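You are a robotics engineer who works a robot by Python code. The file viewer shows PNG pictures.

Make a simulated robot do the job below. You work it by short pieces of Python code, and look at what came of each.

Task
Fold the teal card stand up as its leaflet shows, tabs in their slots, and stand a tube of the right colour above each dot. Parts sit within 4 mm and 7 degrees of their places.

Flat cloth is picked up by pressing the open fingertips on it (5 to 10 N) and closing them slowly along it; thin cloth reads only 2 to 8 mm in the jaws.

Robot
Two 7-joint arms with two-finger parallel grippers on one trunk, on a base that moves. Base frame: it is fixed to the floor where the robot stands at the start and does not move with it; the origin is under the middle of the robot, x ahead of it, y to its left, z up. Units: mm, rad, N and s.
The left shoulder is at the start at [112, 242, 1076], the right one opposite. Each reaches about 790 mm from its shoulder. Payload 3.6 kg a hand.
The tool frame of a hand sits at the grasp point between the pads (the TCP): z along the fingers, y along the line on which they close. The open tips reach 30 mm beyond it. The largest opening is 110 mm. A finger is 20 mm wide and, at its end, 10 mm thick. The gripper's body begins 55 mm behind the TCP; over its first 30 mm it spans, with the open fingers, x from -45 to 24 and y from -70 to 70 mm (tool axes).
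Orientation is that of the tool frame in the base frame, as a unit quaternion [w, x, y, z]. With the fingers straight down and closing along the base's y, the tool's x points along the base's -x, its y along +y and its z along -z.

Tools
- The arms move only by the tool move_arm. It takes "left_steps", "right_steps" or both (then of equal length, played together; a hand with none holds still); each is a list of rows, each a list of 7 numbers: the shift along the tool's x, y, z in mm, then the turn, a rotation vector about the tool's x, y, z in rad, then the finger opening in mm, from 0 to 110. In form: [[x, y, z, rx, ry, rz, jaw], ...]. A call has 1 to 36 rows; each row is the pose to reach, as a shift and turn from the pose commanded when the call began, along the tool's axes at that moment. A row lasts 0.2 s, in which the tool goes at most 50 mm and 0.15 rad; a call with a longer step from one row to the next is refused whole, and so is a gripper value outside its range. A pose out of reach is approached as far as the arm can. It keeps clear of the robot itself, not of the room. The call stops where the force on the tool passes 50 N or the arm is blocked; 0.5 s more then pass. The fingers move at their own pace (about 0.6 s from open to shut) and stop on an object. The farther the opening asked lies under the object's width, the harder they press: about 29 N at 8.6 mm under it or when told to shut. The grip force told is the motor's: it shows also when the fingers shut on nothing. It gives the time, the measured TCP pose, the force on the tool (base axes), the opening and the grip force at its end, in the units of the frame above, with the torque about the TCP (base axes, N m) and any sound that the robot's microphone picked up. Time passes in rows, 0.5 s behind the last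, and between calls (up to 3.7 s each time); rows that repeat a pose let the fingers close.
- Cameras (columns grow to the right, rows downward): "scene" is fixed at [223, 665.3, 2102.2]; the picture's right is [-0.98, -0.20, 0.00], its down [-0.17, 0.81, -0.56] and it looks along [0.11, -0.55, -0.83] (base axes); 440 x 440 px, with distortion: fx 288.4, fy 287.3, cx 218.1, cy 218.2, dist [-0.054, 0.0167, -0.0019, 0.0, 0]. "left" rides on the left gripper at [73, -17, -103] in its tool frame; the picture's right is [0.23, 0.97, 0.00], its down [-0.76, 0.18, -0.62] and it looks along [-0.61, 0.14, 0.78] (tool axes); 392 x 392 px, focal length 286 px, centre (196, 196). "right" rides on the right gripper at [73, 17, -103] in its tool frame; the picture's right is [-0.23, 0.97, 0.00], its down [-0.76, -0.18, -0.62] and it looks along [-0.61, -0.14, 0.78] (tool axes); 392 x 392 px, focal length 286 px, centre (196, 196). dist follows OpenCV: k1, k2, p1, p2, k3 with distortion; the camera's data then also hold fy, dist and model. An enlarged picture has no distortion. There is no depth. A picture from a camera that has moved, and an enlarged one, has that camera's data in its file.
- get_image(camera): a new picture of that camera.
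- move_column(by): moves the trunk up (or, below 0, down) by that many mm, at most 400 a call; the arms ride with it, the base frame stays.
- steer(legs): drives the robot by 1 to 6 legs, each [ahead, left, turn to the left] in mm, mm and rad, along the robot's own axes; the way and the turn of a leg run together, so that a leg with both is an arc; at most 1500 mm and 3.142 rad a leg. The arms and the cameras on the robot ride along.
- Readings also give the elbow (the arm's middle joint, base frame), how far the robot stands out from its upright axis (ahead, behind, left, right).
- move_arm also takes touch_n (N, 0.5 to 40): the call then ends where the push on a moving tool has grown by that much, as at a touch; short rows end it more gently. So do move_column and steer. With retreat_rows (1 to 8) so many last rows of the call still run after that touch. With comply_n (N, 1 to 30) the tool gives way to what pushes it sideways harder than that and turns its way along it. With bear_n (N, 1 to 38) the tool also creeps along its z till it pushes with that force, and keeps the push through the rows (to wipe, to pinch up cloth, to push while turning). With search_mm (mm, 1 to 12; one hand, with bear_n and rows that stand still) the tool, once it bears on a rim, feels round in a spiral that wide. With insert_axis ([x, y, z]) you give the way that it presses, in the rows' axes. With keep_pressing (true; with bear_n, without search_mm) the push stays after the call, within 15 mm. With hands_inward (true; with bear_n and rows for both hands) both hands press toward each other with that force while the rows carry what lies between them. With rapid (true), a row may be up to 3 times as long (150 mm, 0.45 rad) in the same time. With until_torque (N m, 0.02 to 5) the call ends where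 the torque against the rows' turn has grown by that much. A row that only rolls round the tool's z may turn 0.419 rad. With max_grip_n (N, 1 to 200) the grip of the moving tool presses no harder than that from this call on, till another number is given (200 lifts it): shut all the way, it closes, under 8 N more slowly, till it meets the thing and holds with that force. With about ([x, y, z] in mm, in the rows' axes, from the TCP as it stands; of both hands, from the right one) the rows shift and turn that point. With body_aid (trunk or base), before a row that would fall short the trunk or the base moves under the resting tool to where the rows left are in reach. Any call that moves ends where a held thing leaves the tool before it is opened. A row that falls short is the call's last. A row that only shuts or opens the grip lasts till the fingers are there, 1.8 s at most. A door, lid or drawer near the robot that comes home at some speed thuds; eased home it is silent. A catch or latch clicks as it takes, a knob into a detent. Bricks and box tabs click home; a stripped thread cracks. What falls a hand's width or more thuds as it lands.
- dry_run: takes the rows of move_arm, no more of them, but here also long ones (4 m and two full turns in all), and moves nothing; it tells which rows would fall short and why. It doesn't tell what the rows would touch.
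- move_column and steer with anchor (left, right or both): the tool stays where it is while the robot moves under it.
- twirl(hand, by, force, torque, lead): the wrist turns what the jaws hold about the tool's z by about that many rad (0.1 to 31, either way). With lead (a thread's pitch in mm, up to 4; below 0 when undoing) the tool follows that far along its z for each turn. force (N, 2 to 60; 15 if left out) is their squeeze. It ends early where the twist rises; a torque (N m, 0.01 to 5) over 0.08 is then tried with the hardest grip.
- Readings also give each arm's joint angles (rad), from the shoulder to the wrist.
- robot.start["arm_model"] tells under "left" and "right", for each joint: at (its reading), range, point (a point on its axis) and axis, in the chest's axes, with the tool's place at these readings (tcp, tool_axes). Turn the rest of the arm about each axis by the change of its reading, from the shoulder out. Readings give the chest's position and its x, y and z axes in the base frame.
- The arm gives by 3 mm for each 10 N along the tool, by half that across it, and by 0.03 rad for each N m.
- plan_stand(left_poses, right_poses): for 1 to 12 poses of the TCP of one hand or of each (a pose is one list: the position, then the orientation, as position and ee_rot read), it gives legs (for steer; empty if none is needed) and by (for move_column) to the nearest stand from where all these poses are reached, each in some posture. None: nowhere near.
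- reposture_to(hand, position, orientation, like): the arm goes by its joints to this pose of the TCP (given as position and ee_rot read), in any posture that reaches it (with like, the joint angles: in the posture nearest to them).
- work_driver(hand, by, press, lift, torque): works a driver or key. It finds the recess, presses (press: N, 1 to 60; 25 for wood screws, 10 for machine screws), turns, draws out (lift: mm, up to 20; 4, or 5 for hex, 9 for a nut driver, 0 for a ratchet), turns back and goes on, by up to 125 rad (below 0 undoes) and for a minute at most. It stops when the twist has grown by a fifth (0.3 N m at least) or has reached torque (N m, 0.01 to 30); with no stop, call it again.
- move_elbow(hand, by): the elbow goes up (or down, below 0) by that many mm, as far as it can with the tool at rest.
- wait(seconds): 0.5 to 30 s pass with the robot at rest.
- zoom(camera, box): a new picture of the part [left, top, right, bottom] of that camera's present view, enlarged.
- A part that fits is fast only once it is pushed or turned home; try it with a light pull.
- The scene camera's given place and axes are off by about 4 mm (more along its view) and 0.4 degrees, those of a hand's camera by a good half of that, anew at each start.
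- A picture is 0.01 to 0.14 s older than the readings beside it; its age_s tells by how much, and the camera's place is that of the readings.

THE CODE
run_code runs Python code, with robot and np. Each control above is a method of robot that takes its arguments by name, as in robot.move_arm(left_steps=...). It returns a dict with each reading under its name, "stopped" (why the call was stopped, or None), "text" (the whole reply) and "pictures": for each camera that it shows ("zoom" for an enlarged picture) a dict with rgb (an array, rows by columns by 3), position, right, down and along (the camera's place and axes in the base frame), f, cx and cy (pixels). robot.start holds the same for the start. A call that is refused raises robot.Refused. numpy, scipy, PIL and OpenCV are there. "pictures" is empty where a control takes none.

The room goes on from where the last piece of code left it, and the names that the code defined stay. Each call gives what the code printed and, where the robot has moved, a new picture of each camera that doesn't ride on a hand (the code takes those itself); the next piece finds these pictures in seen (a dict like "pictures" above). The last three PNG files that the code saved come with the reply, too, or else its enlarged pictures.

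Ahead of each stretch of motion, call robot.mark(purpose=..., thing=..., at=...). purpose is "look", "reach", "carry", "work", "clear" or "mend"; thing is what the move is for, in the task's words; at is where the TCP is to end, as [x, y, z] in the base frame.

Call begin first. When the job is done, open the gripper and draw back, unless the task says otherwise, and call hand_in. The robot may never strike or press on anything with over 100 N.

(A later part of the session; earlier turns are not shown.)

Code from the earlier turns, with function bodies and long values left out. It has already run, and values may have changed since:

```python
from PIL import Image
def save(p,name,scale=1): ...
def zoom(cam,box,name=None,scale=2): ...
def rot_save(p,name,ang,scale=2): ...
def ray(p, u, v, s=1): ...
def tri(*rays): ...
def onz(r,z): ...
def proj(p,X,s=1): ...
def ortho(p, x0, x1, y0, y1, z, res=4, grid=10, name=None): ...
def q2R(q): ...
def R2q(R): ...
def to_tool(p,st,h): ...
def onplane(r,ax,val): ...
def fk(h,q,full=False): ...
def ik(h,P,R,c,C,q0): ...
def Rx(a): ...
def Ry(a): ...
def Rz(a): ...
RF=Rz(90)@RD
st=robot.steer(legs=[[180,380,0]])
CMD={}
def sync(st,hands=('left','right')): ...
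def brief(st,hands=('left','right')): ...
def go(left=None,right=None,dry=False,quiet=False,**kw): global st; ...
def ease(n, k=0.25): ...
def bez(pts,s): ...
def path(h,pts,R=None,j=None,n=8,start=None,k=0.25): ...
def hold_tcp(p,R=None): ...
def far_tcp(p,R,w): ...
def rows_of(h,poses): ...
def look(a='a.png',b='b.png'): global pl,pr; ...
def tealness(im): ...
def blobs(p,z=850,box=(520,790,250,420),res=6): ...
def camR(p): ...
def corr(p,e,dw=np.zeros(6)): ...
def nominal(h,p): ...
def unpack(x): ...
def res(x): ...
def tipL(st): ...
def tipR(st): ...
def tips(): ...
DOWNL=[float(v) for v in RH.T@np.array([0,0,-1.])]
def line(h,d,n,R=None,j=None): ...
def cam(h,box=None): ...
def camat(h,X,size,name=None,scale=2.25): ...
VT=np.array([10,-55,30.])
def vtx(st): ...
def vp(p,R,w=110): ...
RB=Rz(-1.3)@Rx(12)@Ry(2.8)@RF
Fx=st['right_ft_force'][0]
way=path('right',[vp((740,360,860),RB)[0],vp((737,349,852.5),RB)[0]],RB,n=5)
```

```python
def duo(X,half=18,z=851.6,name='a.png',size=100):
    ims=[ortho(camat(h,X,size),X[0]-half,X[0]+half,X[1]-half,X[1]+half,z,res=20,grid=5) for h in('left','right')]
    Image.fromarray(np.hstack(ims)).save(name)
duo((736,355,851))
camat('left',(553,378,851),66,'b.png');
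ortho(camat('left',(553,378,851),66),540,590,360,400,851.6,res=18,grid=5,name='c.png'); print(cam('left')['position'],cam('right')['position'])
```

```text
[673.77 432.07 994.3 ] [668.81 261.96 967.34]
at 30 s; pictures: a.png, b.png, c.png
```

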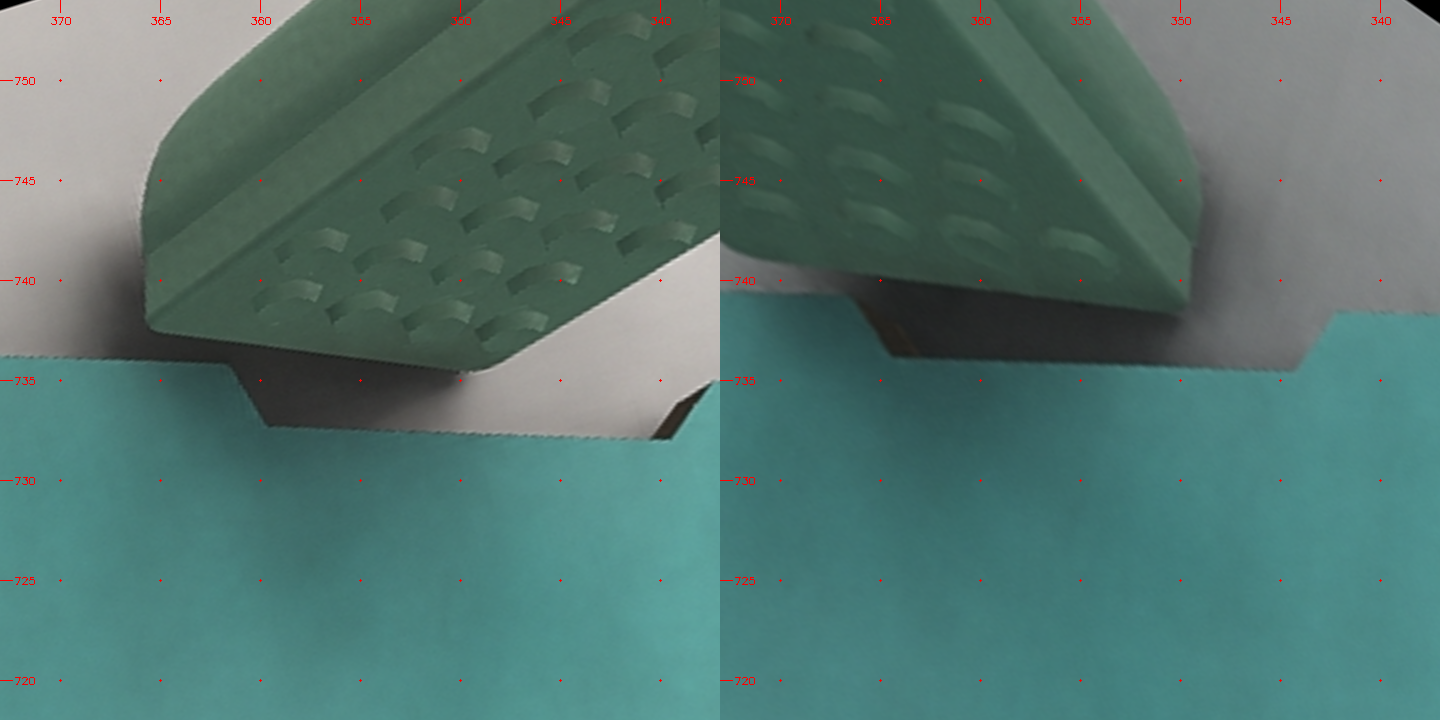

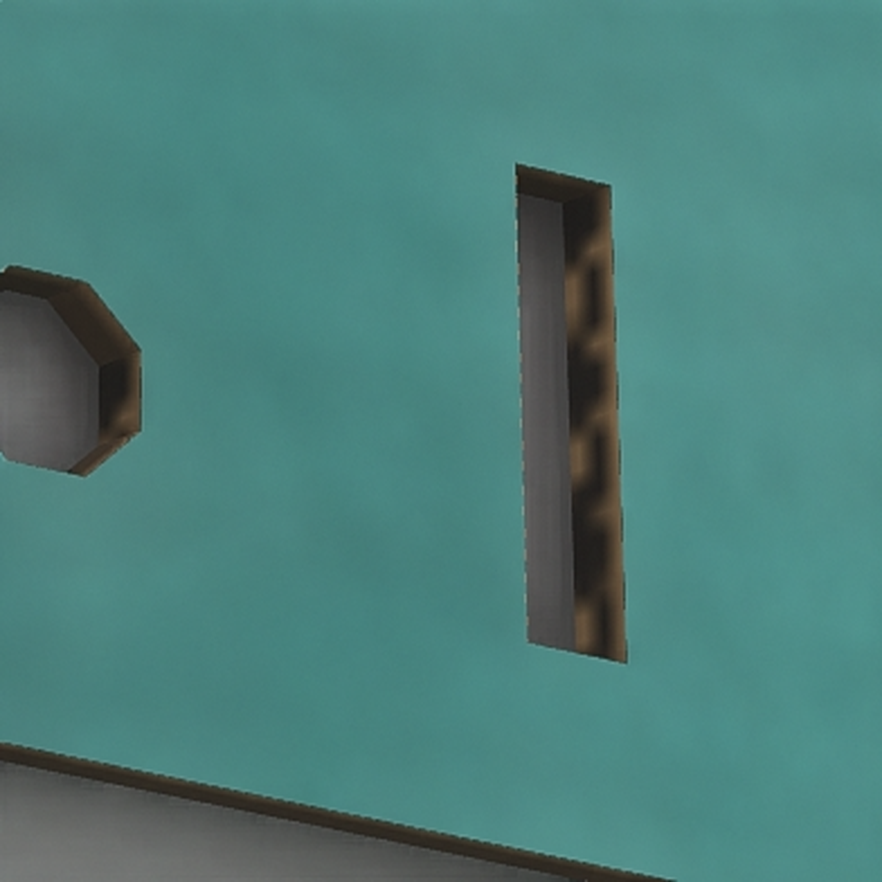

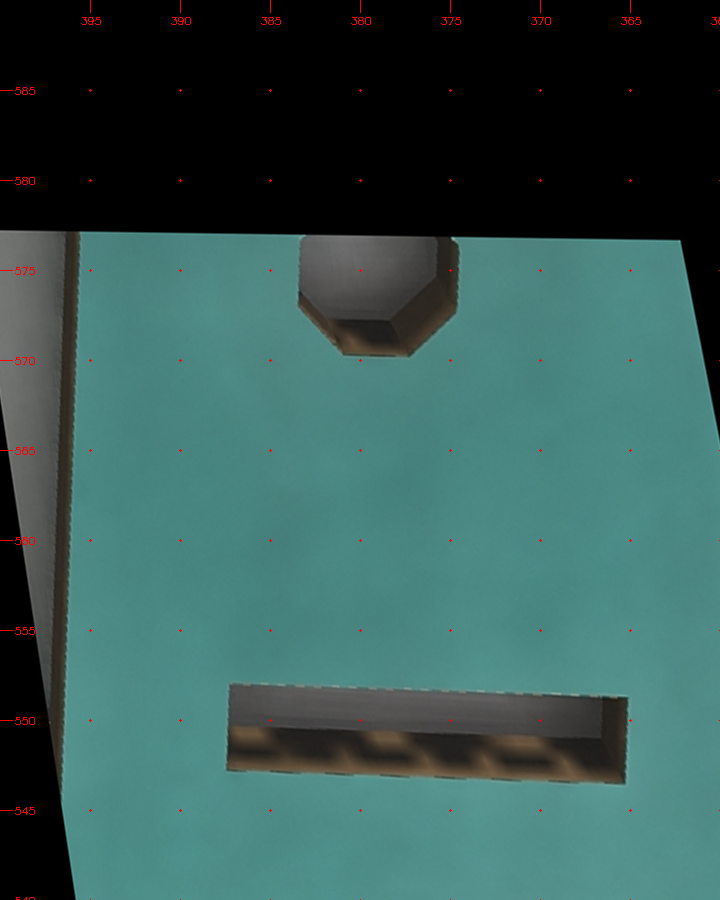

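```python
CMD['right']=vp((736,349,849),RB)
robot.mark(purpose='work',thing='teal card stand',at=[float(v) for v in vp((728,348,851),RB)[0]])
def rf(): print('   vtx',vtx(st),'meanF R',st.get('right_mean force'),'L',st.get('left_mean force'))
BOX=[20,85,130,195]
qa=cam('left',BOX)
go(right=[vp((x,348,849),RB) for x in[734,732,730,728.5,728.5,728.5]],quiet=True);rf();print(st['right_wrist_torque'])
qb=cam('left',BOX)
go(right=[vp((728.5,348,849+h),RB) for h in[1,2,2,2,2]],quiet=True);rf();print(st['right_wrist_torque'],st['right_ft_force'])
qc=cam('left',BOX)
def strip(qs,name,s=1.3):
    im=np.hstack([q['rgb'] for q in qs]);Image.fromarray(im).resize((int(im.shape[1]*s),int(im.shape[0]*s)),Image.LANCZOS).save(name)
strip([qa,qb,qc],'a.png')
Image.fromarray(np.dstack([qb['rgb'][...,0],qc['rgb'][...,0],qc['rgb'][...,0]])).resize((882,882)).save('b.png')
```

```text
vtx [731.79 348.42 851.36] meanF R [7.07, -0.13, 0.57] L [-2.65, -0.22, 18.16]
[-0.05, -0.16, -0.13]
   vtx [730.87 348.32 853.39] meanF R [7.39, -0.9, -0.05] L [-2.9, 0.14, 18.5]
[-0.02, -0.21, -0.07] [5.9, -0.9, 0.1]
at 32 s; pictures: scene, a.png, b.png
```

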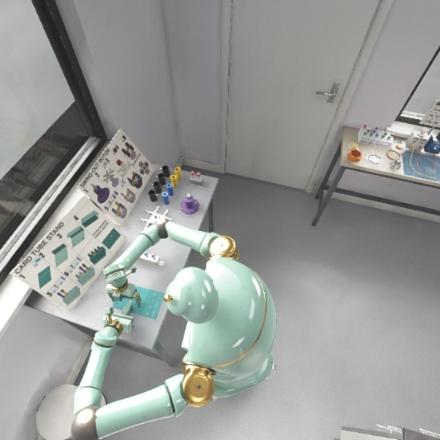

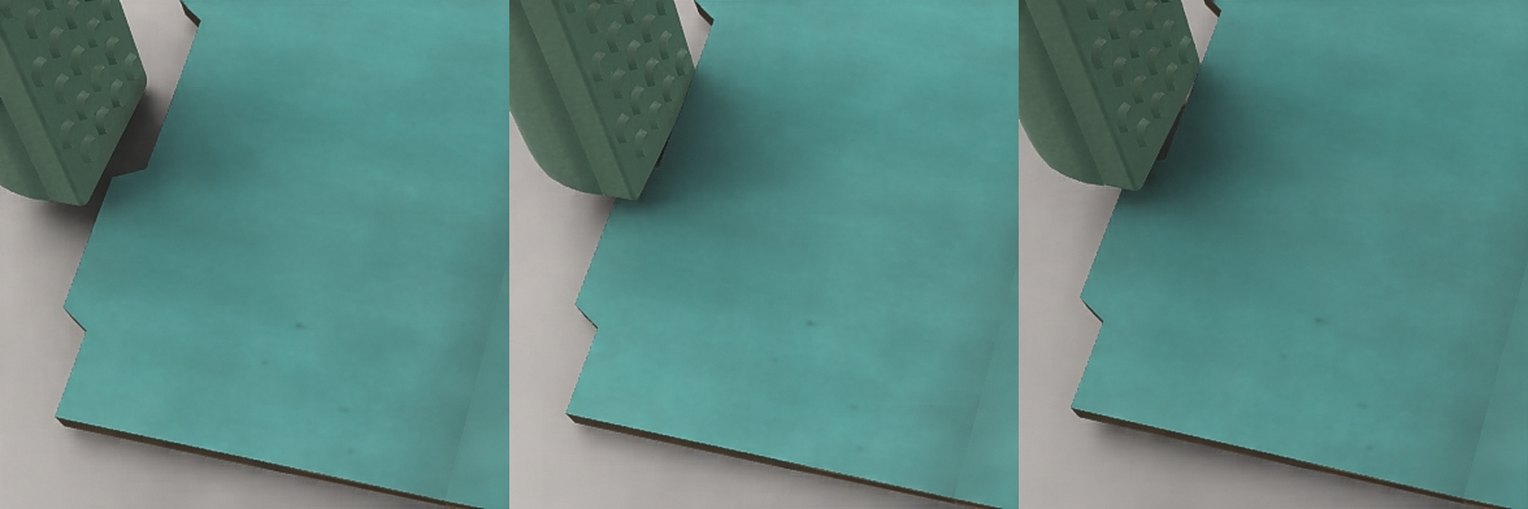

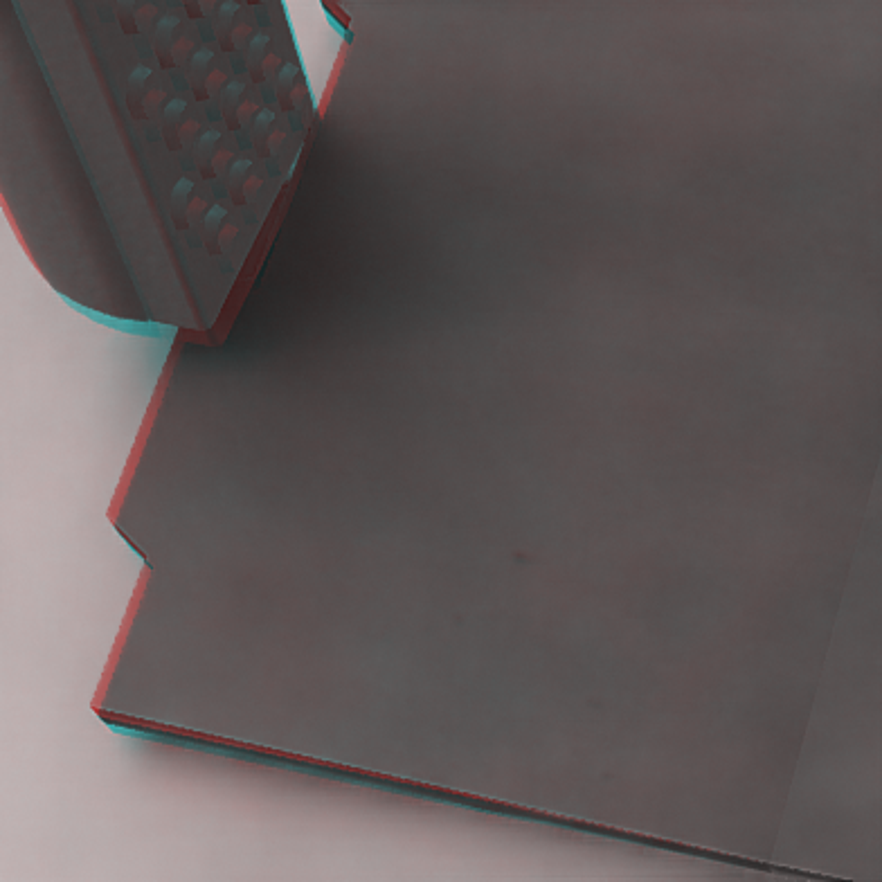

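```python
def RBh(a,roll=12,yaw=-1.3): return Rz(yaw)@Ry(a-2.8)@Rx(roll)@Ry(2.8)@RF
def arcp(c,r,th,y): return (c[0]+r*np.cos(np.radians(th)),y,c[1]+r*np.sin(np.radians(th)))
ths=[2,3.5,5.5,8,11,15,20,25,30,35,40]
hk=[4.5,7,10,13,16,18.5,20,21,21,21,21]
way=[vp(arcp((691.6,850.3),37.0,t,348),RBh(a)) for t,a in zip(ths,hk)]
r=go(right=way,dry=True)
if 'every row' in r['text']:
    robot.mark(purpose='work',thing='teal card stand',at=[float(v) for v in way[-1][0]])
    go(right=way);rf();look()
```

```text
every row is in reach
t 34.8 stopped: None []
  left [657.0, 390.3, 877.8] [-0.332, -0.623, 0.626, -0.332] F [-1.4, 0.9, 17.5] T [-0.33, 0.02, -0.03] w 0.0 g 20.4
  right [679.6, 352.4, 923.6] [-0.051, -0.675, 0.709, 0.2] F [-0.7, 0.5, 0.1] T [0.0, 0.04, -0.01] w 110.1 g 0.1
   vtx [720.02 348.54 874.79] meanF R None L None
at 35 s; pictures: scene, a.png, b.png
```

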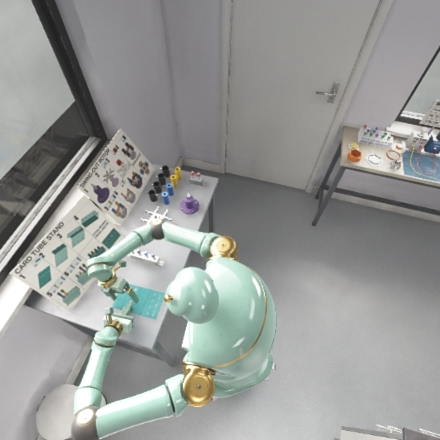

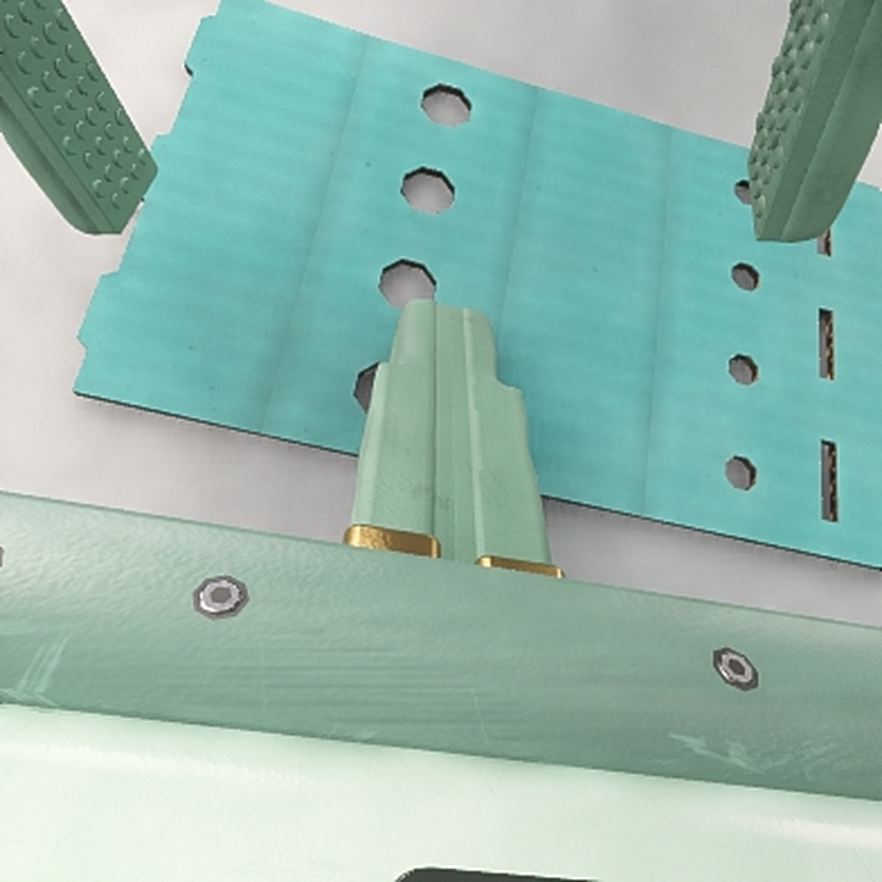

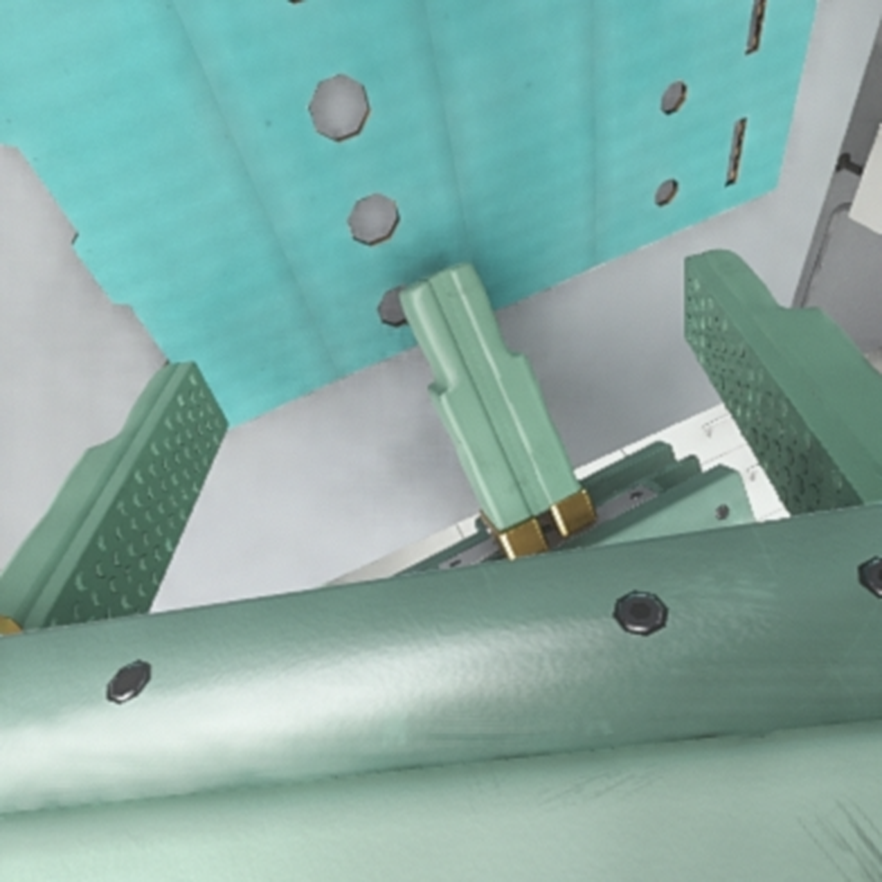

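```python
def RC(rho,a=3.2,yaw=10): return Rz(yaw)@Ry(a)@Rx(rho)@RF
def up(p,R,w=110): return (np.array(p,float)-R@np.array([-10,-w/2,30.]),R,w)
def utx(st): return np.array(st['right_position'])+q2R(st['right_ee_rot'])@np.array([-10,-st['right_width']/2,30.])
robot.mark(purpose='mend',thing='teal card stand',at=[float(v) for v in up((735,355,849),RC(0))[0]])
way=path('right',[up((742,358,865),RC(0))[0],up((736,355,854),RC(0))[0]],RC(0),n=7)
go(right=way,quiet=True)
go(right=[up((735.5,355,z),RC(0)) for z in[852.3,851,850,849.4,848.9,848.4,847.9,847.4,846.9,846.4]],touch_n=2.5);print(utx(st))
duo((734,347,851));look('b.png',None)
```

```text
t 38.3 stopped: stopped in row 7 (right hand): the force on the tool changed by as much as was asked; the commanded pose now lies on the row's line, as far along as the tool got []
  left [657.1, 390.4, 877.8] [-0.332, -0.623, 0.626, -0.332] F [-2.4, -0.2, 16.6] T [-0.35, 0.06, -0.04] w 0.0 g 20.7
  right [683.4, 335.1, 883.5] [0.021, 0.766, -0.643, -0.019] F [-0.6, 0.5, -0.4] T [0.01, 0.02, 0.0] w 110.1 g 0.0
[734.12 354.24 850.46]
at 38 s; pictures: scene, a.png, b.png
```

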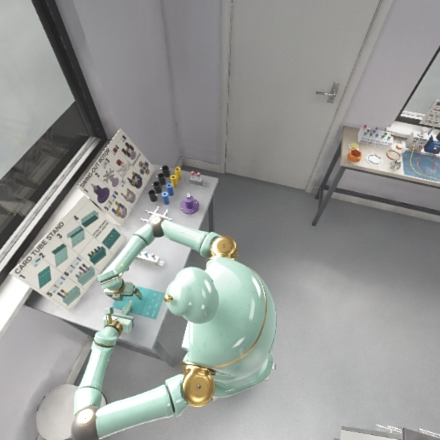

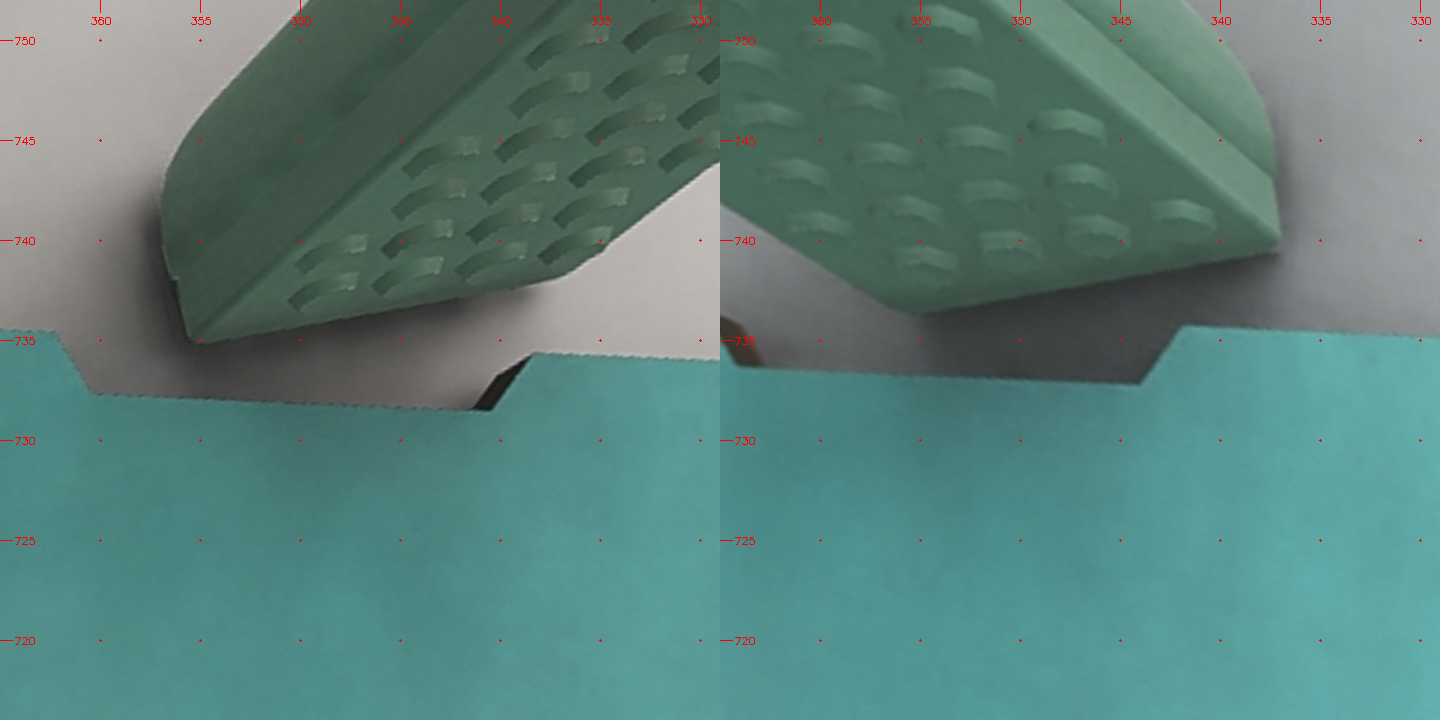

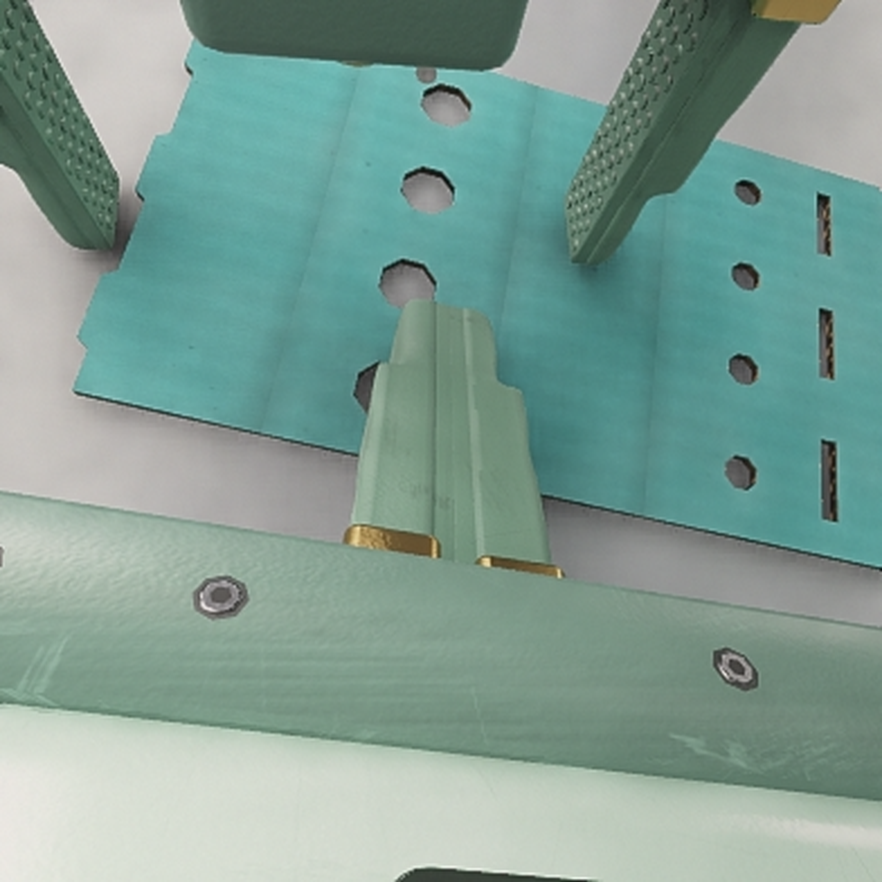

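```python
CMD['right']=up((735.5,355,849),RC(0))
robot.mark(purpose='work',thing='teal card stand',at=[float(v) for v in up((729,354.5,853),RC(12))[0]])
qa=cam('left',BOX)
way=[up((x,354.5,848.8),RC(0)) for x in[733.3,731.2,729.6]]
for rho in[2,5,8.5,12,12,12]:
    h=19.3*np.sin(np.radians(rho)); way.append(up((729.4-h*h/80,354.5,848.6+h),RC(rho)))
go(right=way);print(utx(st));rf()
qb=cam('left',BOX);strip([qa,qb],'b.png',1.8)
duo((734,347,851))
```

```text
t 40.2 stopped: None []
  left [657.0, 390.3, 877.8] [-0.332, -0.623, 0.626, -0.331] F [-2.4, 0.1, 17.8] T [-0.34, 0.04, -0.08] w 0.0 g 19.8
  right [681.8, 328.1, 885.1] [-0.045, 0.76, -0.642, -0.094] F [2.1, -0.2, -0.5] T [-0.03, -0.12, -0.05] w 110.1 g 0.2
[731.82 352.91 854.88]
   vtx [734.99 333.58 850.87] meanF R [2.24, 0.11, -0.72] L [-2.36, 0.43, 17.56]
at 40 s; pictures: scene, b.png, a.png
```

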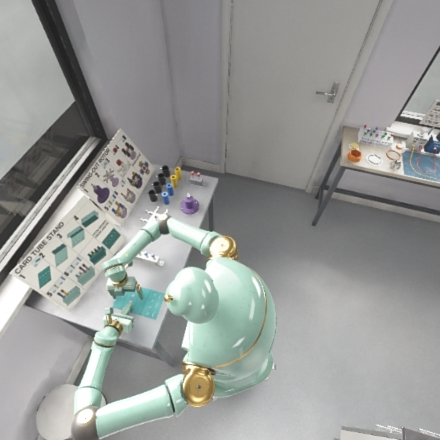

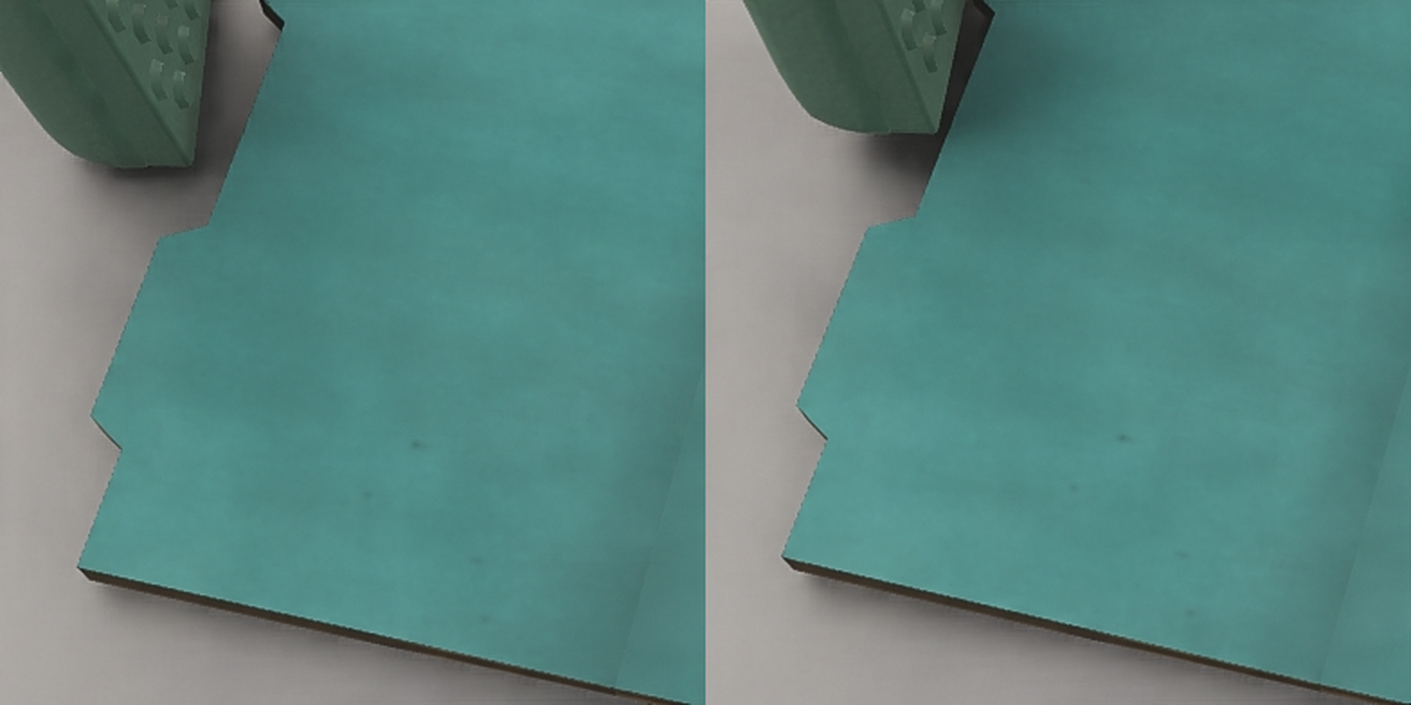

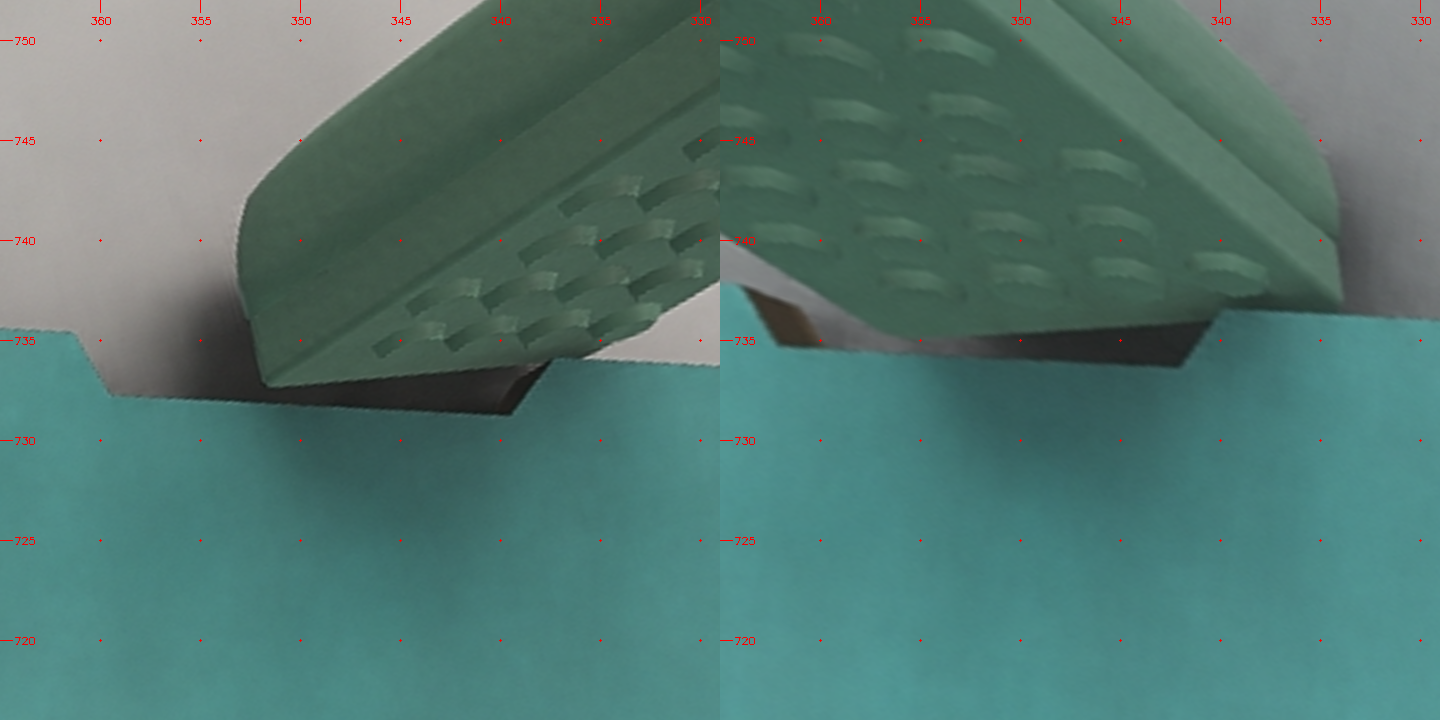

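```python
robot.mark(purpose='mend',thing='teal card stand',at=[float(v) for v in up((729,355,849),RC(0,yaw=14.5))[0]])
go([CMD['left']]*2,bear_n=28,insert_axis=DOWNL,keep_pressing=True,quiet=True)
R0=RC(0,yaw=14.5)
way=[up((731,354.7,851.5),RC(9,yaw=11)),up((732.5,355,850.2),RC(5,yaw=12.5)),up((732.5,355,849),RC(1.5,yaw=14)),up((731.5,355,848.3),R0),up((729.5,355,848.2),R0)]+[up((727.5,355,848.2),R0)]*3
go(right=way);print(utx(st));rf()
qa=cam('left',BOX);duo((734,347,851))
```

```text
t 42.6 stopped: None []
  left [656.9, 390.1, 877.6] [-0.334, -0.621, 0.625, -0.334] F [-3.9, -0.8, 28.1] T [-0.57, 0.1, -0.05] w 0.0 g 20.1
  right [678.9, 330.9, 884.5] [0.018, 0.791, -0.612, -0.014] F [2.1, 0.3, 4.0] T [0.05, -0.24, 0.03] w 110.1 g 0.3
[728.3  354.05 852.02]
   vtx [733.32 334.69 852.02] meanF R [2.49, -0.15, 3.23] L [-2.89, -0.65, 28.07]
at 43 s; pictures: scene, a.png
```

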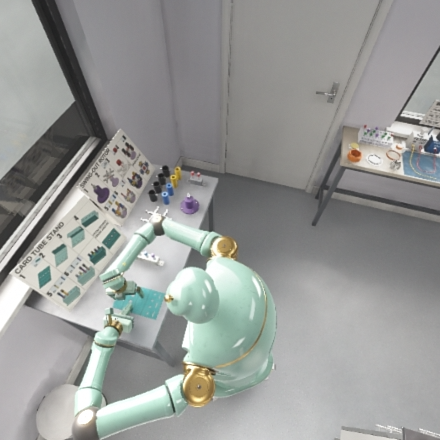

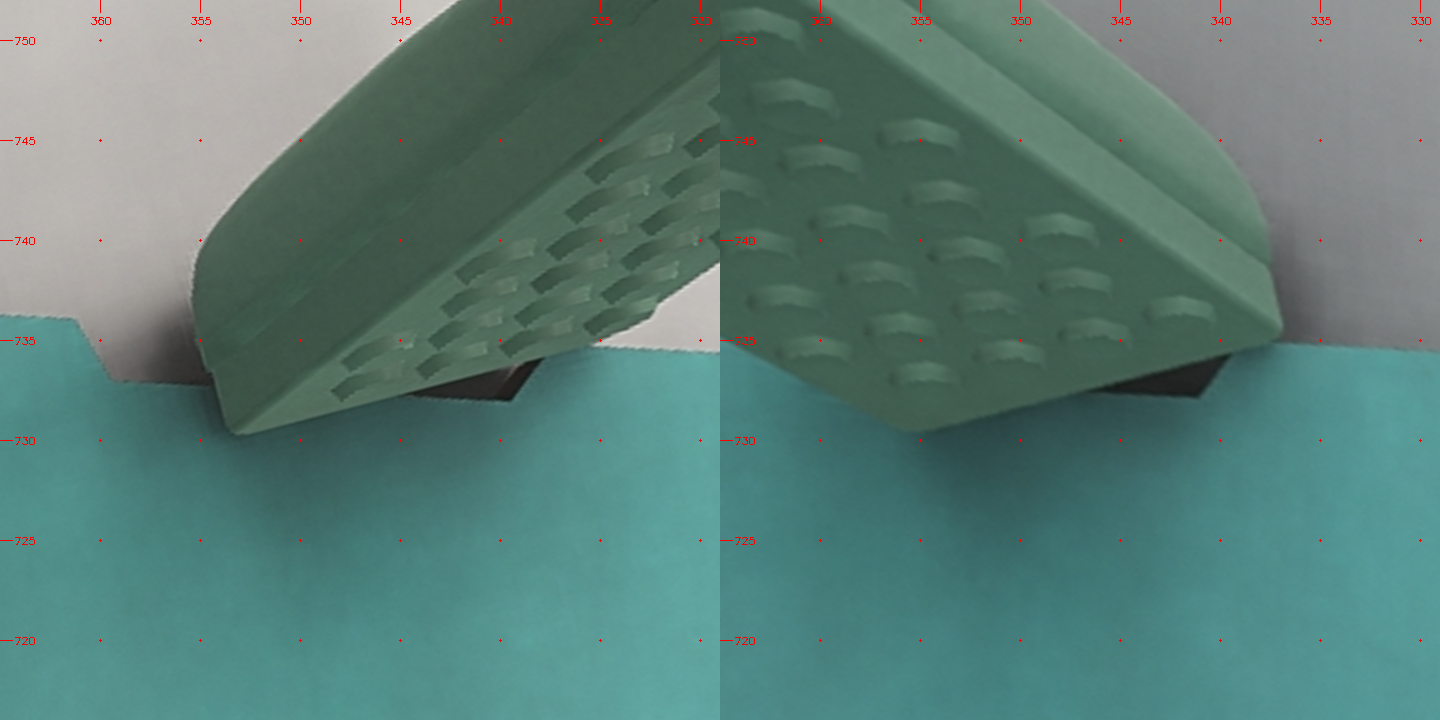

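```python
CMD['right']=up((727.5,355,850.7),R0)
way=[up((729.5,355,852),R0),up((733,355,852),R0),up((734.5,355,850),R0),up((734.3,355,848),R0)]+[up((733.5,355,847.2),R0)]*3
go(right=way,quiet=True);print(utx(st));rf()
duo((734,347,851),name='b.png')
if 0.8<st['right_mean force'][2]<9:
    go(right=[up((x,355,847.2),R0) for x in[731.5,729.5,727.8,727.8,727.8]],quiet=True);print(utx(st),st['right_wrist_torque']);rf()
    qa=cam('left',BOX);duo((734,347,851))
```

```text
[734.25 354.32 849.37]
   vtx [739.22 334.95 849.38] meanF R [0.23, -1.08, 5.11] L [-2.57, -0.19, 27.1]
[731.75 354.07 849.61] [0.09, -0.54, -0.15]
   vtx [736.61 334.67 849.64] meanF R [7.16, -0.52, 5.27] L [-3.94, 0.05, 28.06]
at 45 s; pictures: scene, b.png, a.png
```

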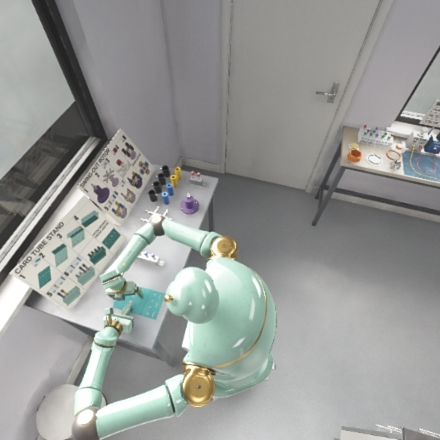

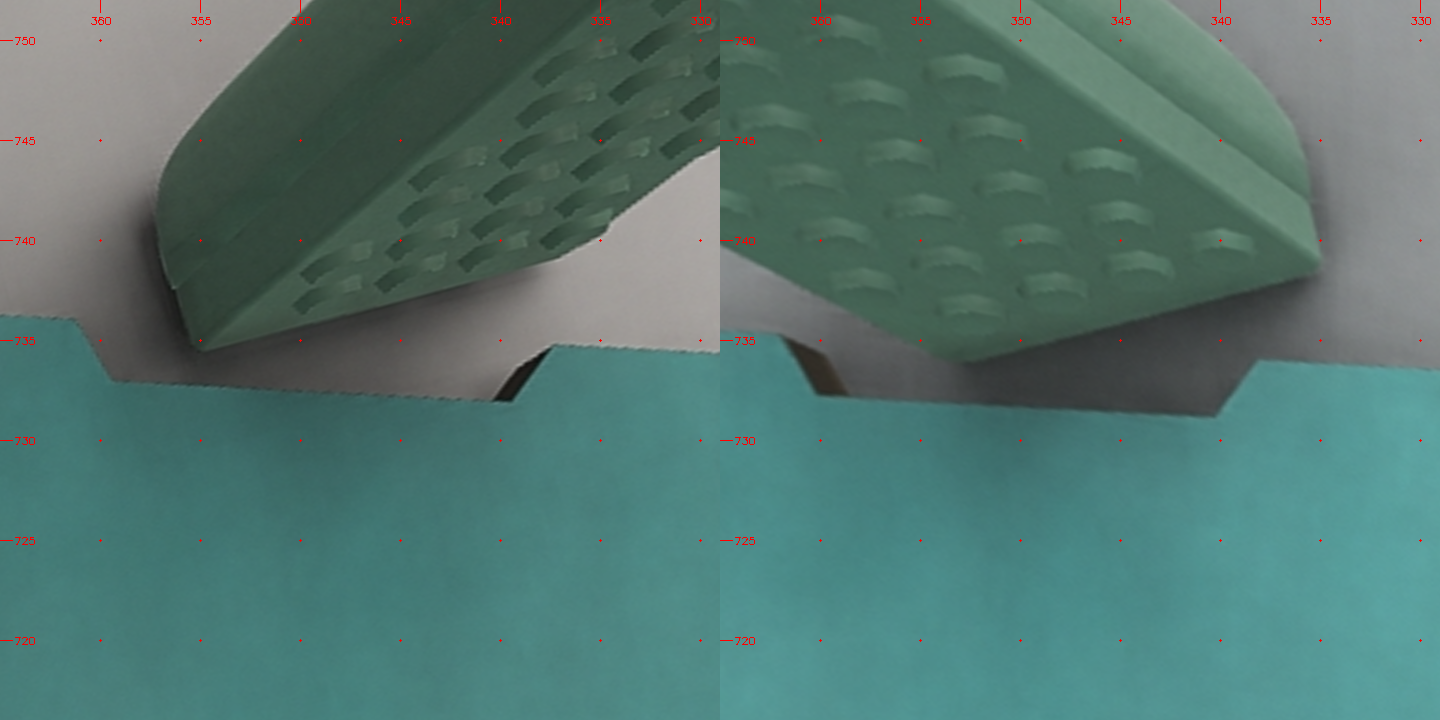

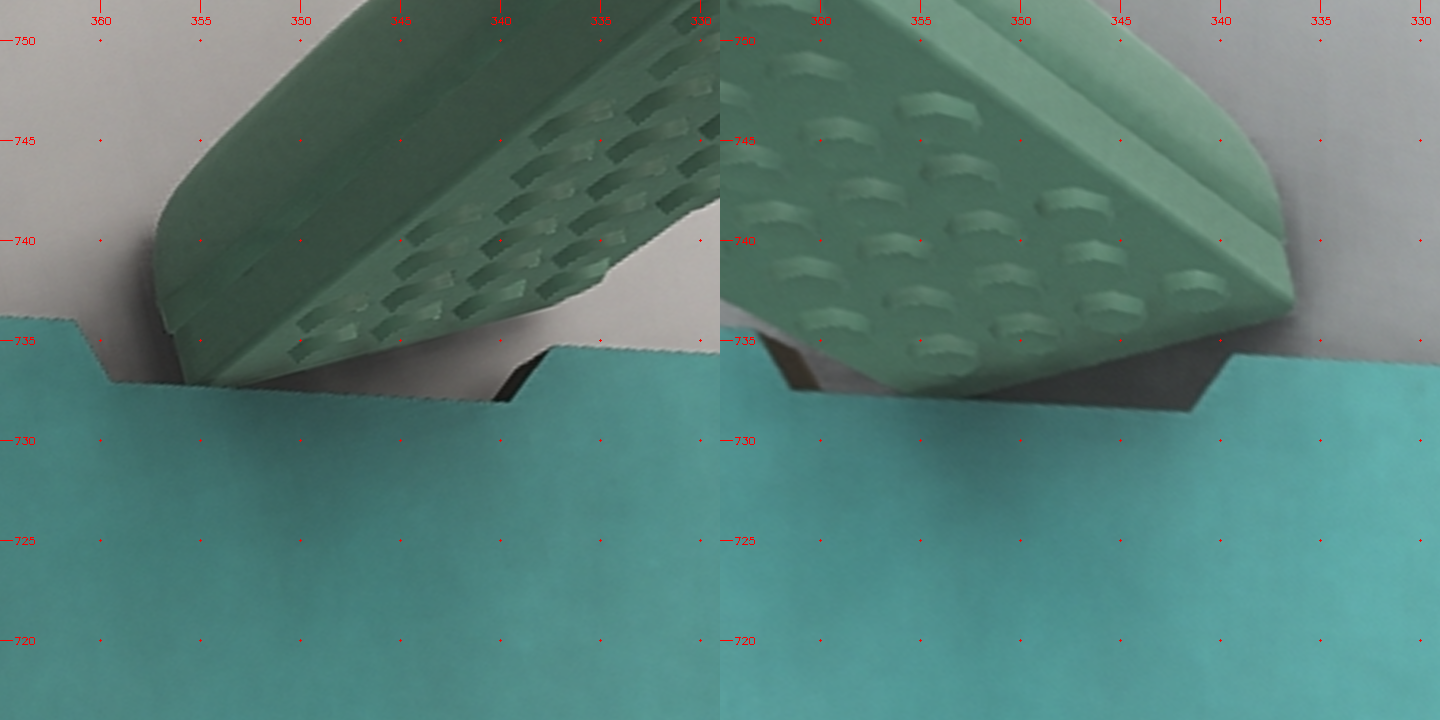

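```python
robot.mark(purpose='work',thing='teal card stand',at=[float(v) for v in up((728,355,854),RC(15,yaw=14.5))[0]])
way=[]
for rho,z0 in[(1,848),(4,848.7),(8,849),(12,849.2),(15,849.3),(15,849.3),(15,849.3)]:
    h=19.3*np.sin(np.radians(rho)); way.append(up((727.8-h*h/80,355,z0+h),RC(rho,yaw=14.5)))
go(right=way);print(utx(st));rf()
qb=cam('left',BOX);strip([qa,qb],'b.png',1.8)
duo((734,347,851))
```

```text
t 46.7 stopped: None []
  left [656.9, 390.3, 877.6] [-0.334, -0.622, 0.624, -0.335] F [-4.9, -0.1, 28.3] T [-0.54, 0.1, -0.08] w 0.0 g 20.6
  right [682.7, 325.0, 884.4] [-0.064, 0.781, -0.611, -0.115] F [7.6, 1.0, 0.8] T [0.07, -0.27, -0.16] w 110.1 g 0.7
[730.7  355.12 855.78]
   vtx [735.25 336.34 850.63] meanF R [7.16, 1.13, 0.96] L [-4.43, 0.51, 27.94]
at 47 s; pictures: scene, b.png, a.png
```

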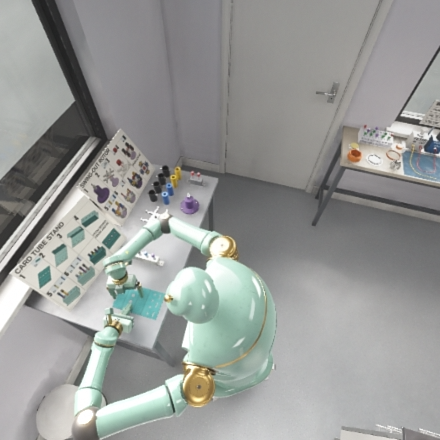

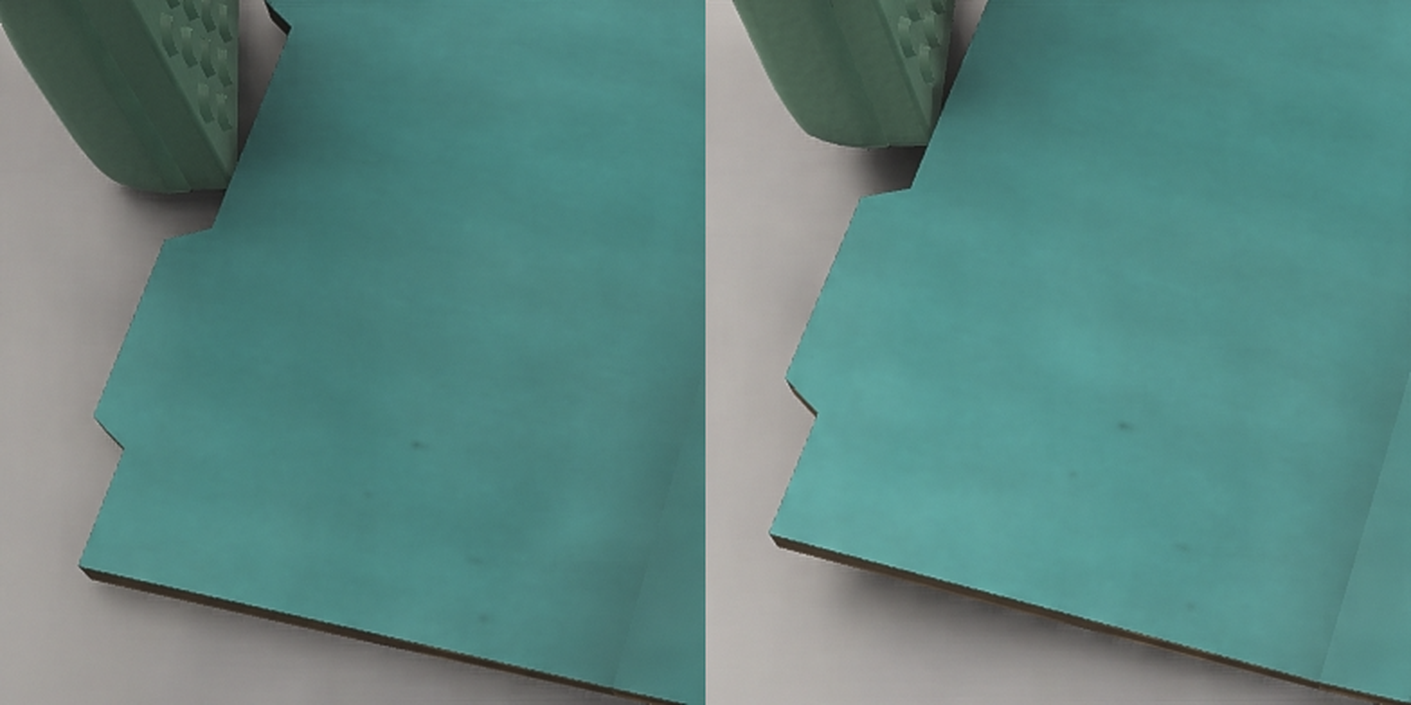

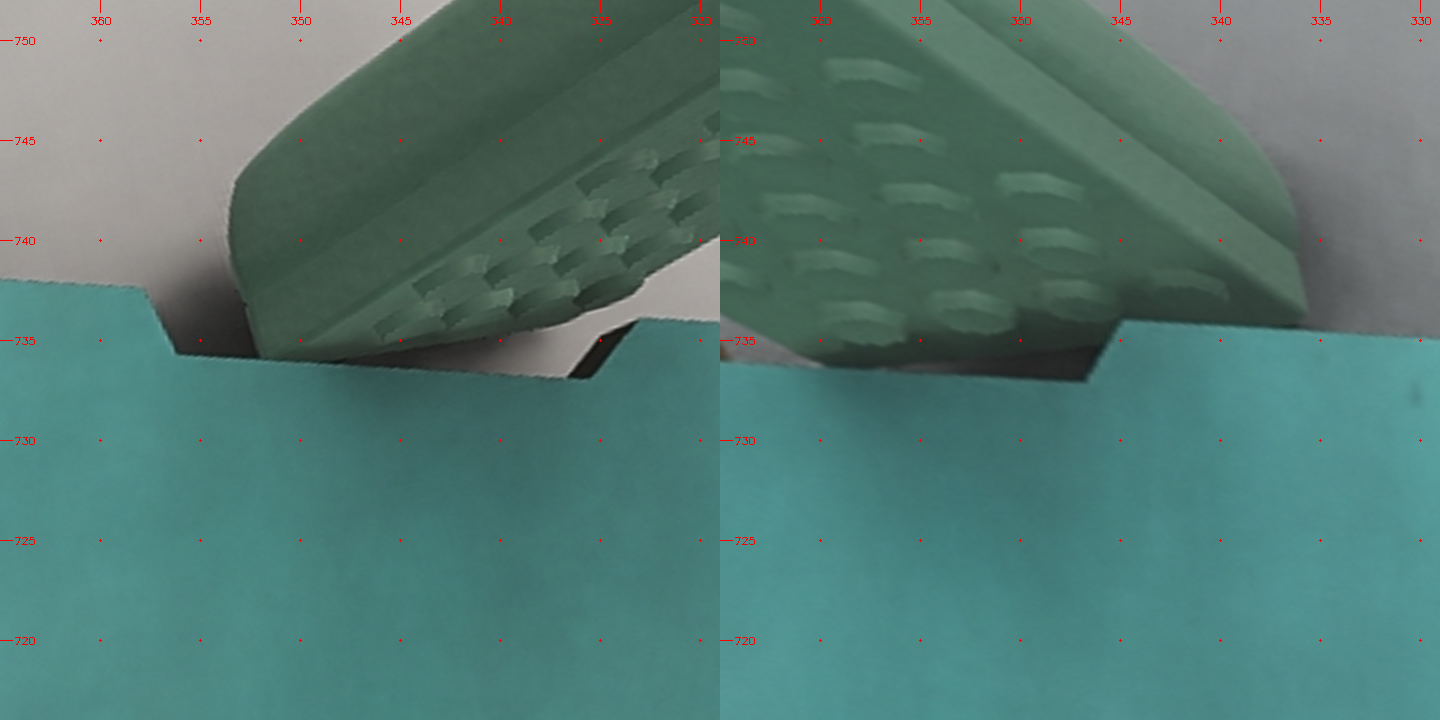

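```python
print(CMD['right'][0]+CMD['right'][1]@VT)
way=[vp((731.6,335.8,849.2),RC(15,yaw=10)),vp((731.2,335.5,849.3),RC(15,yaw=4)),vp((731.0,335.3,850),RC(15,yaw=-1))]
for t in[13,18,25,33,42,52]:
    c_=arcp((690.6,849.0),41.0,t,335);way.append(vp((c_[0]-0.3,335,c_[2]-6.2),RC(15,yaw=-3)))
robot.mark(purpose='work',thing='teal card stand',at=[float(v) for v in way[-1][0]])
go(right=way);rf();look()
```

```text
[732.05 336.22 849.13]
t 48.9 stopped: None []
  left [656.9, 390.9, 877.4] [-0.336, -0.621, 0.625, -0.333] F [-6.4, -0.2, 28.5] T [-0.55, 0.16, -0.1] w 0.0 g 20.6
  right [666.5, 338.1, 912.4] [0.083, -0.68, 0.722, 0.101] F [10.0, -1.2, 4.1] T [-0.06, -0.53, 0.01] w 110.1 g 0.2
   vtx [720.29 333.15 879.04] meanF R None L None
at 49 s; pictures: scene, a.png, b.png
```

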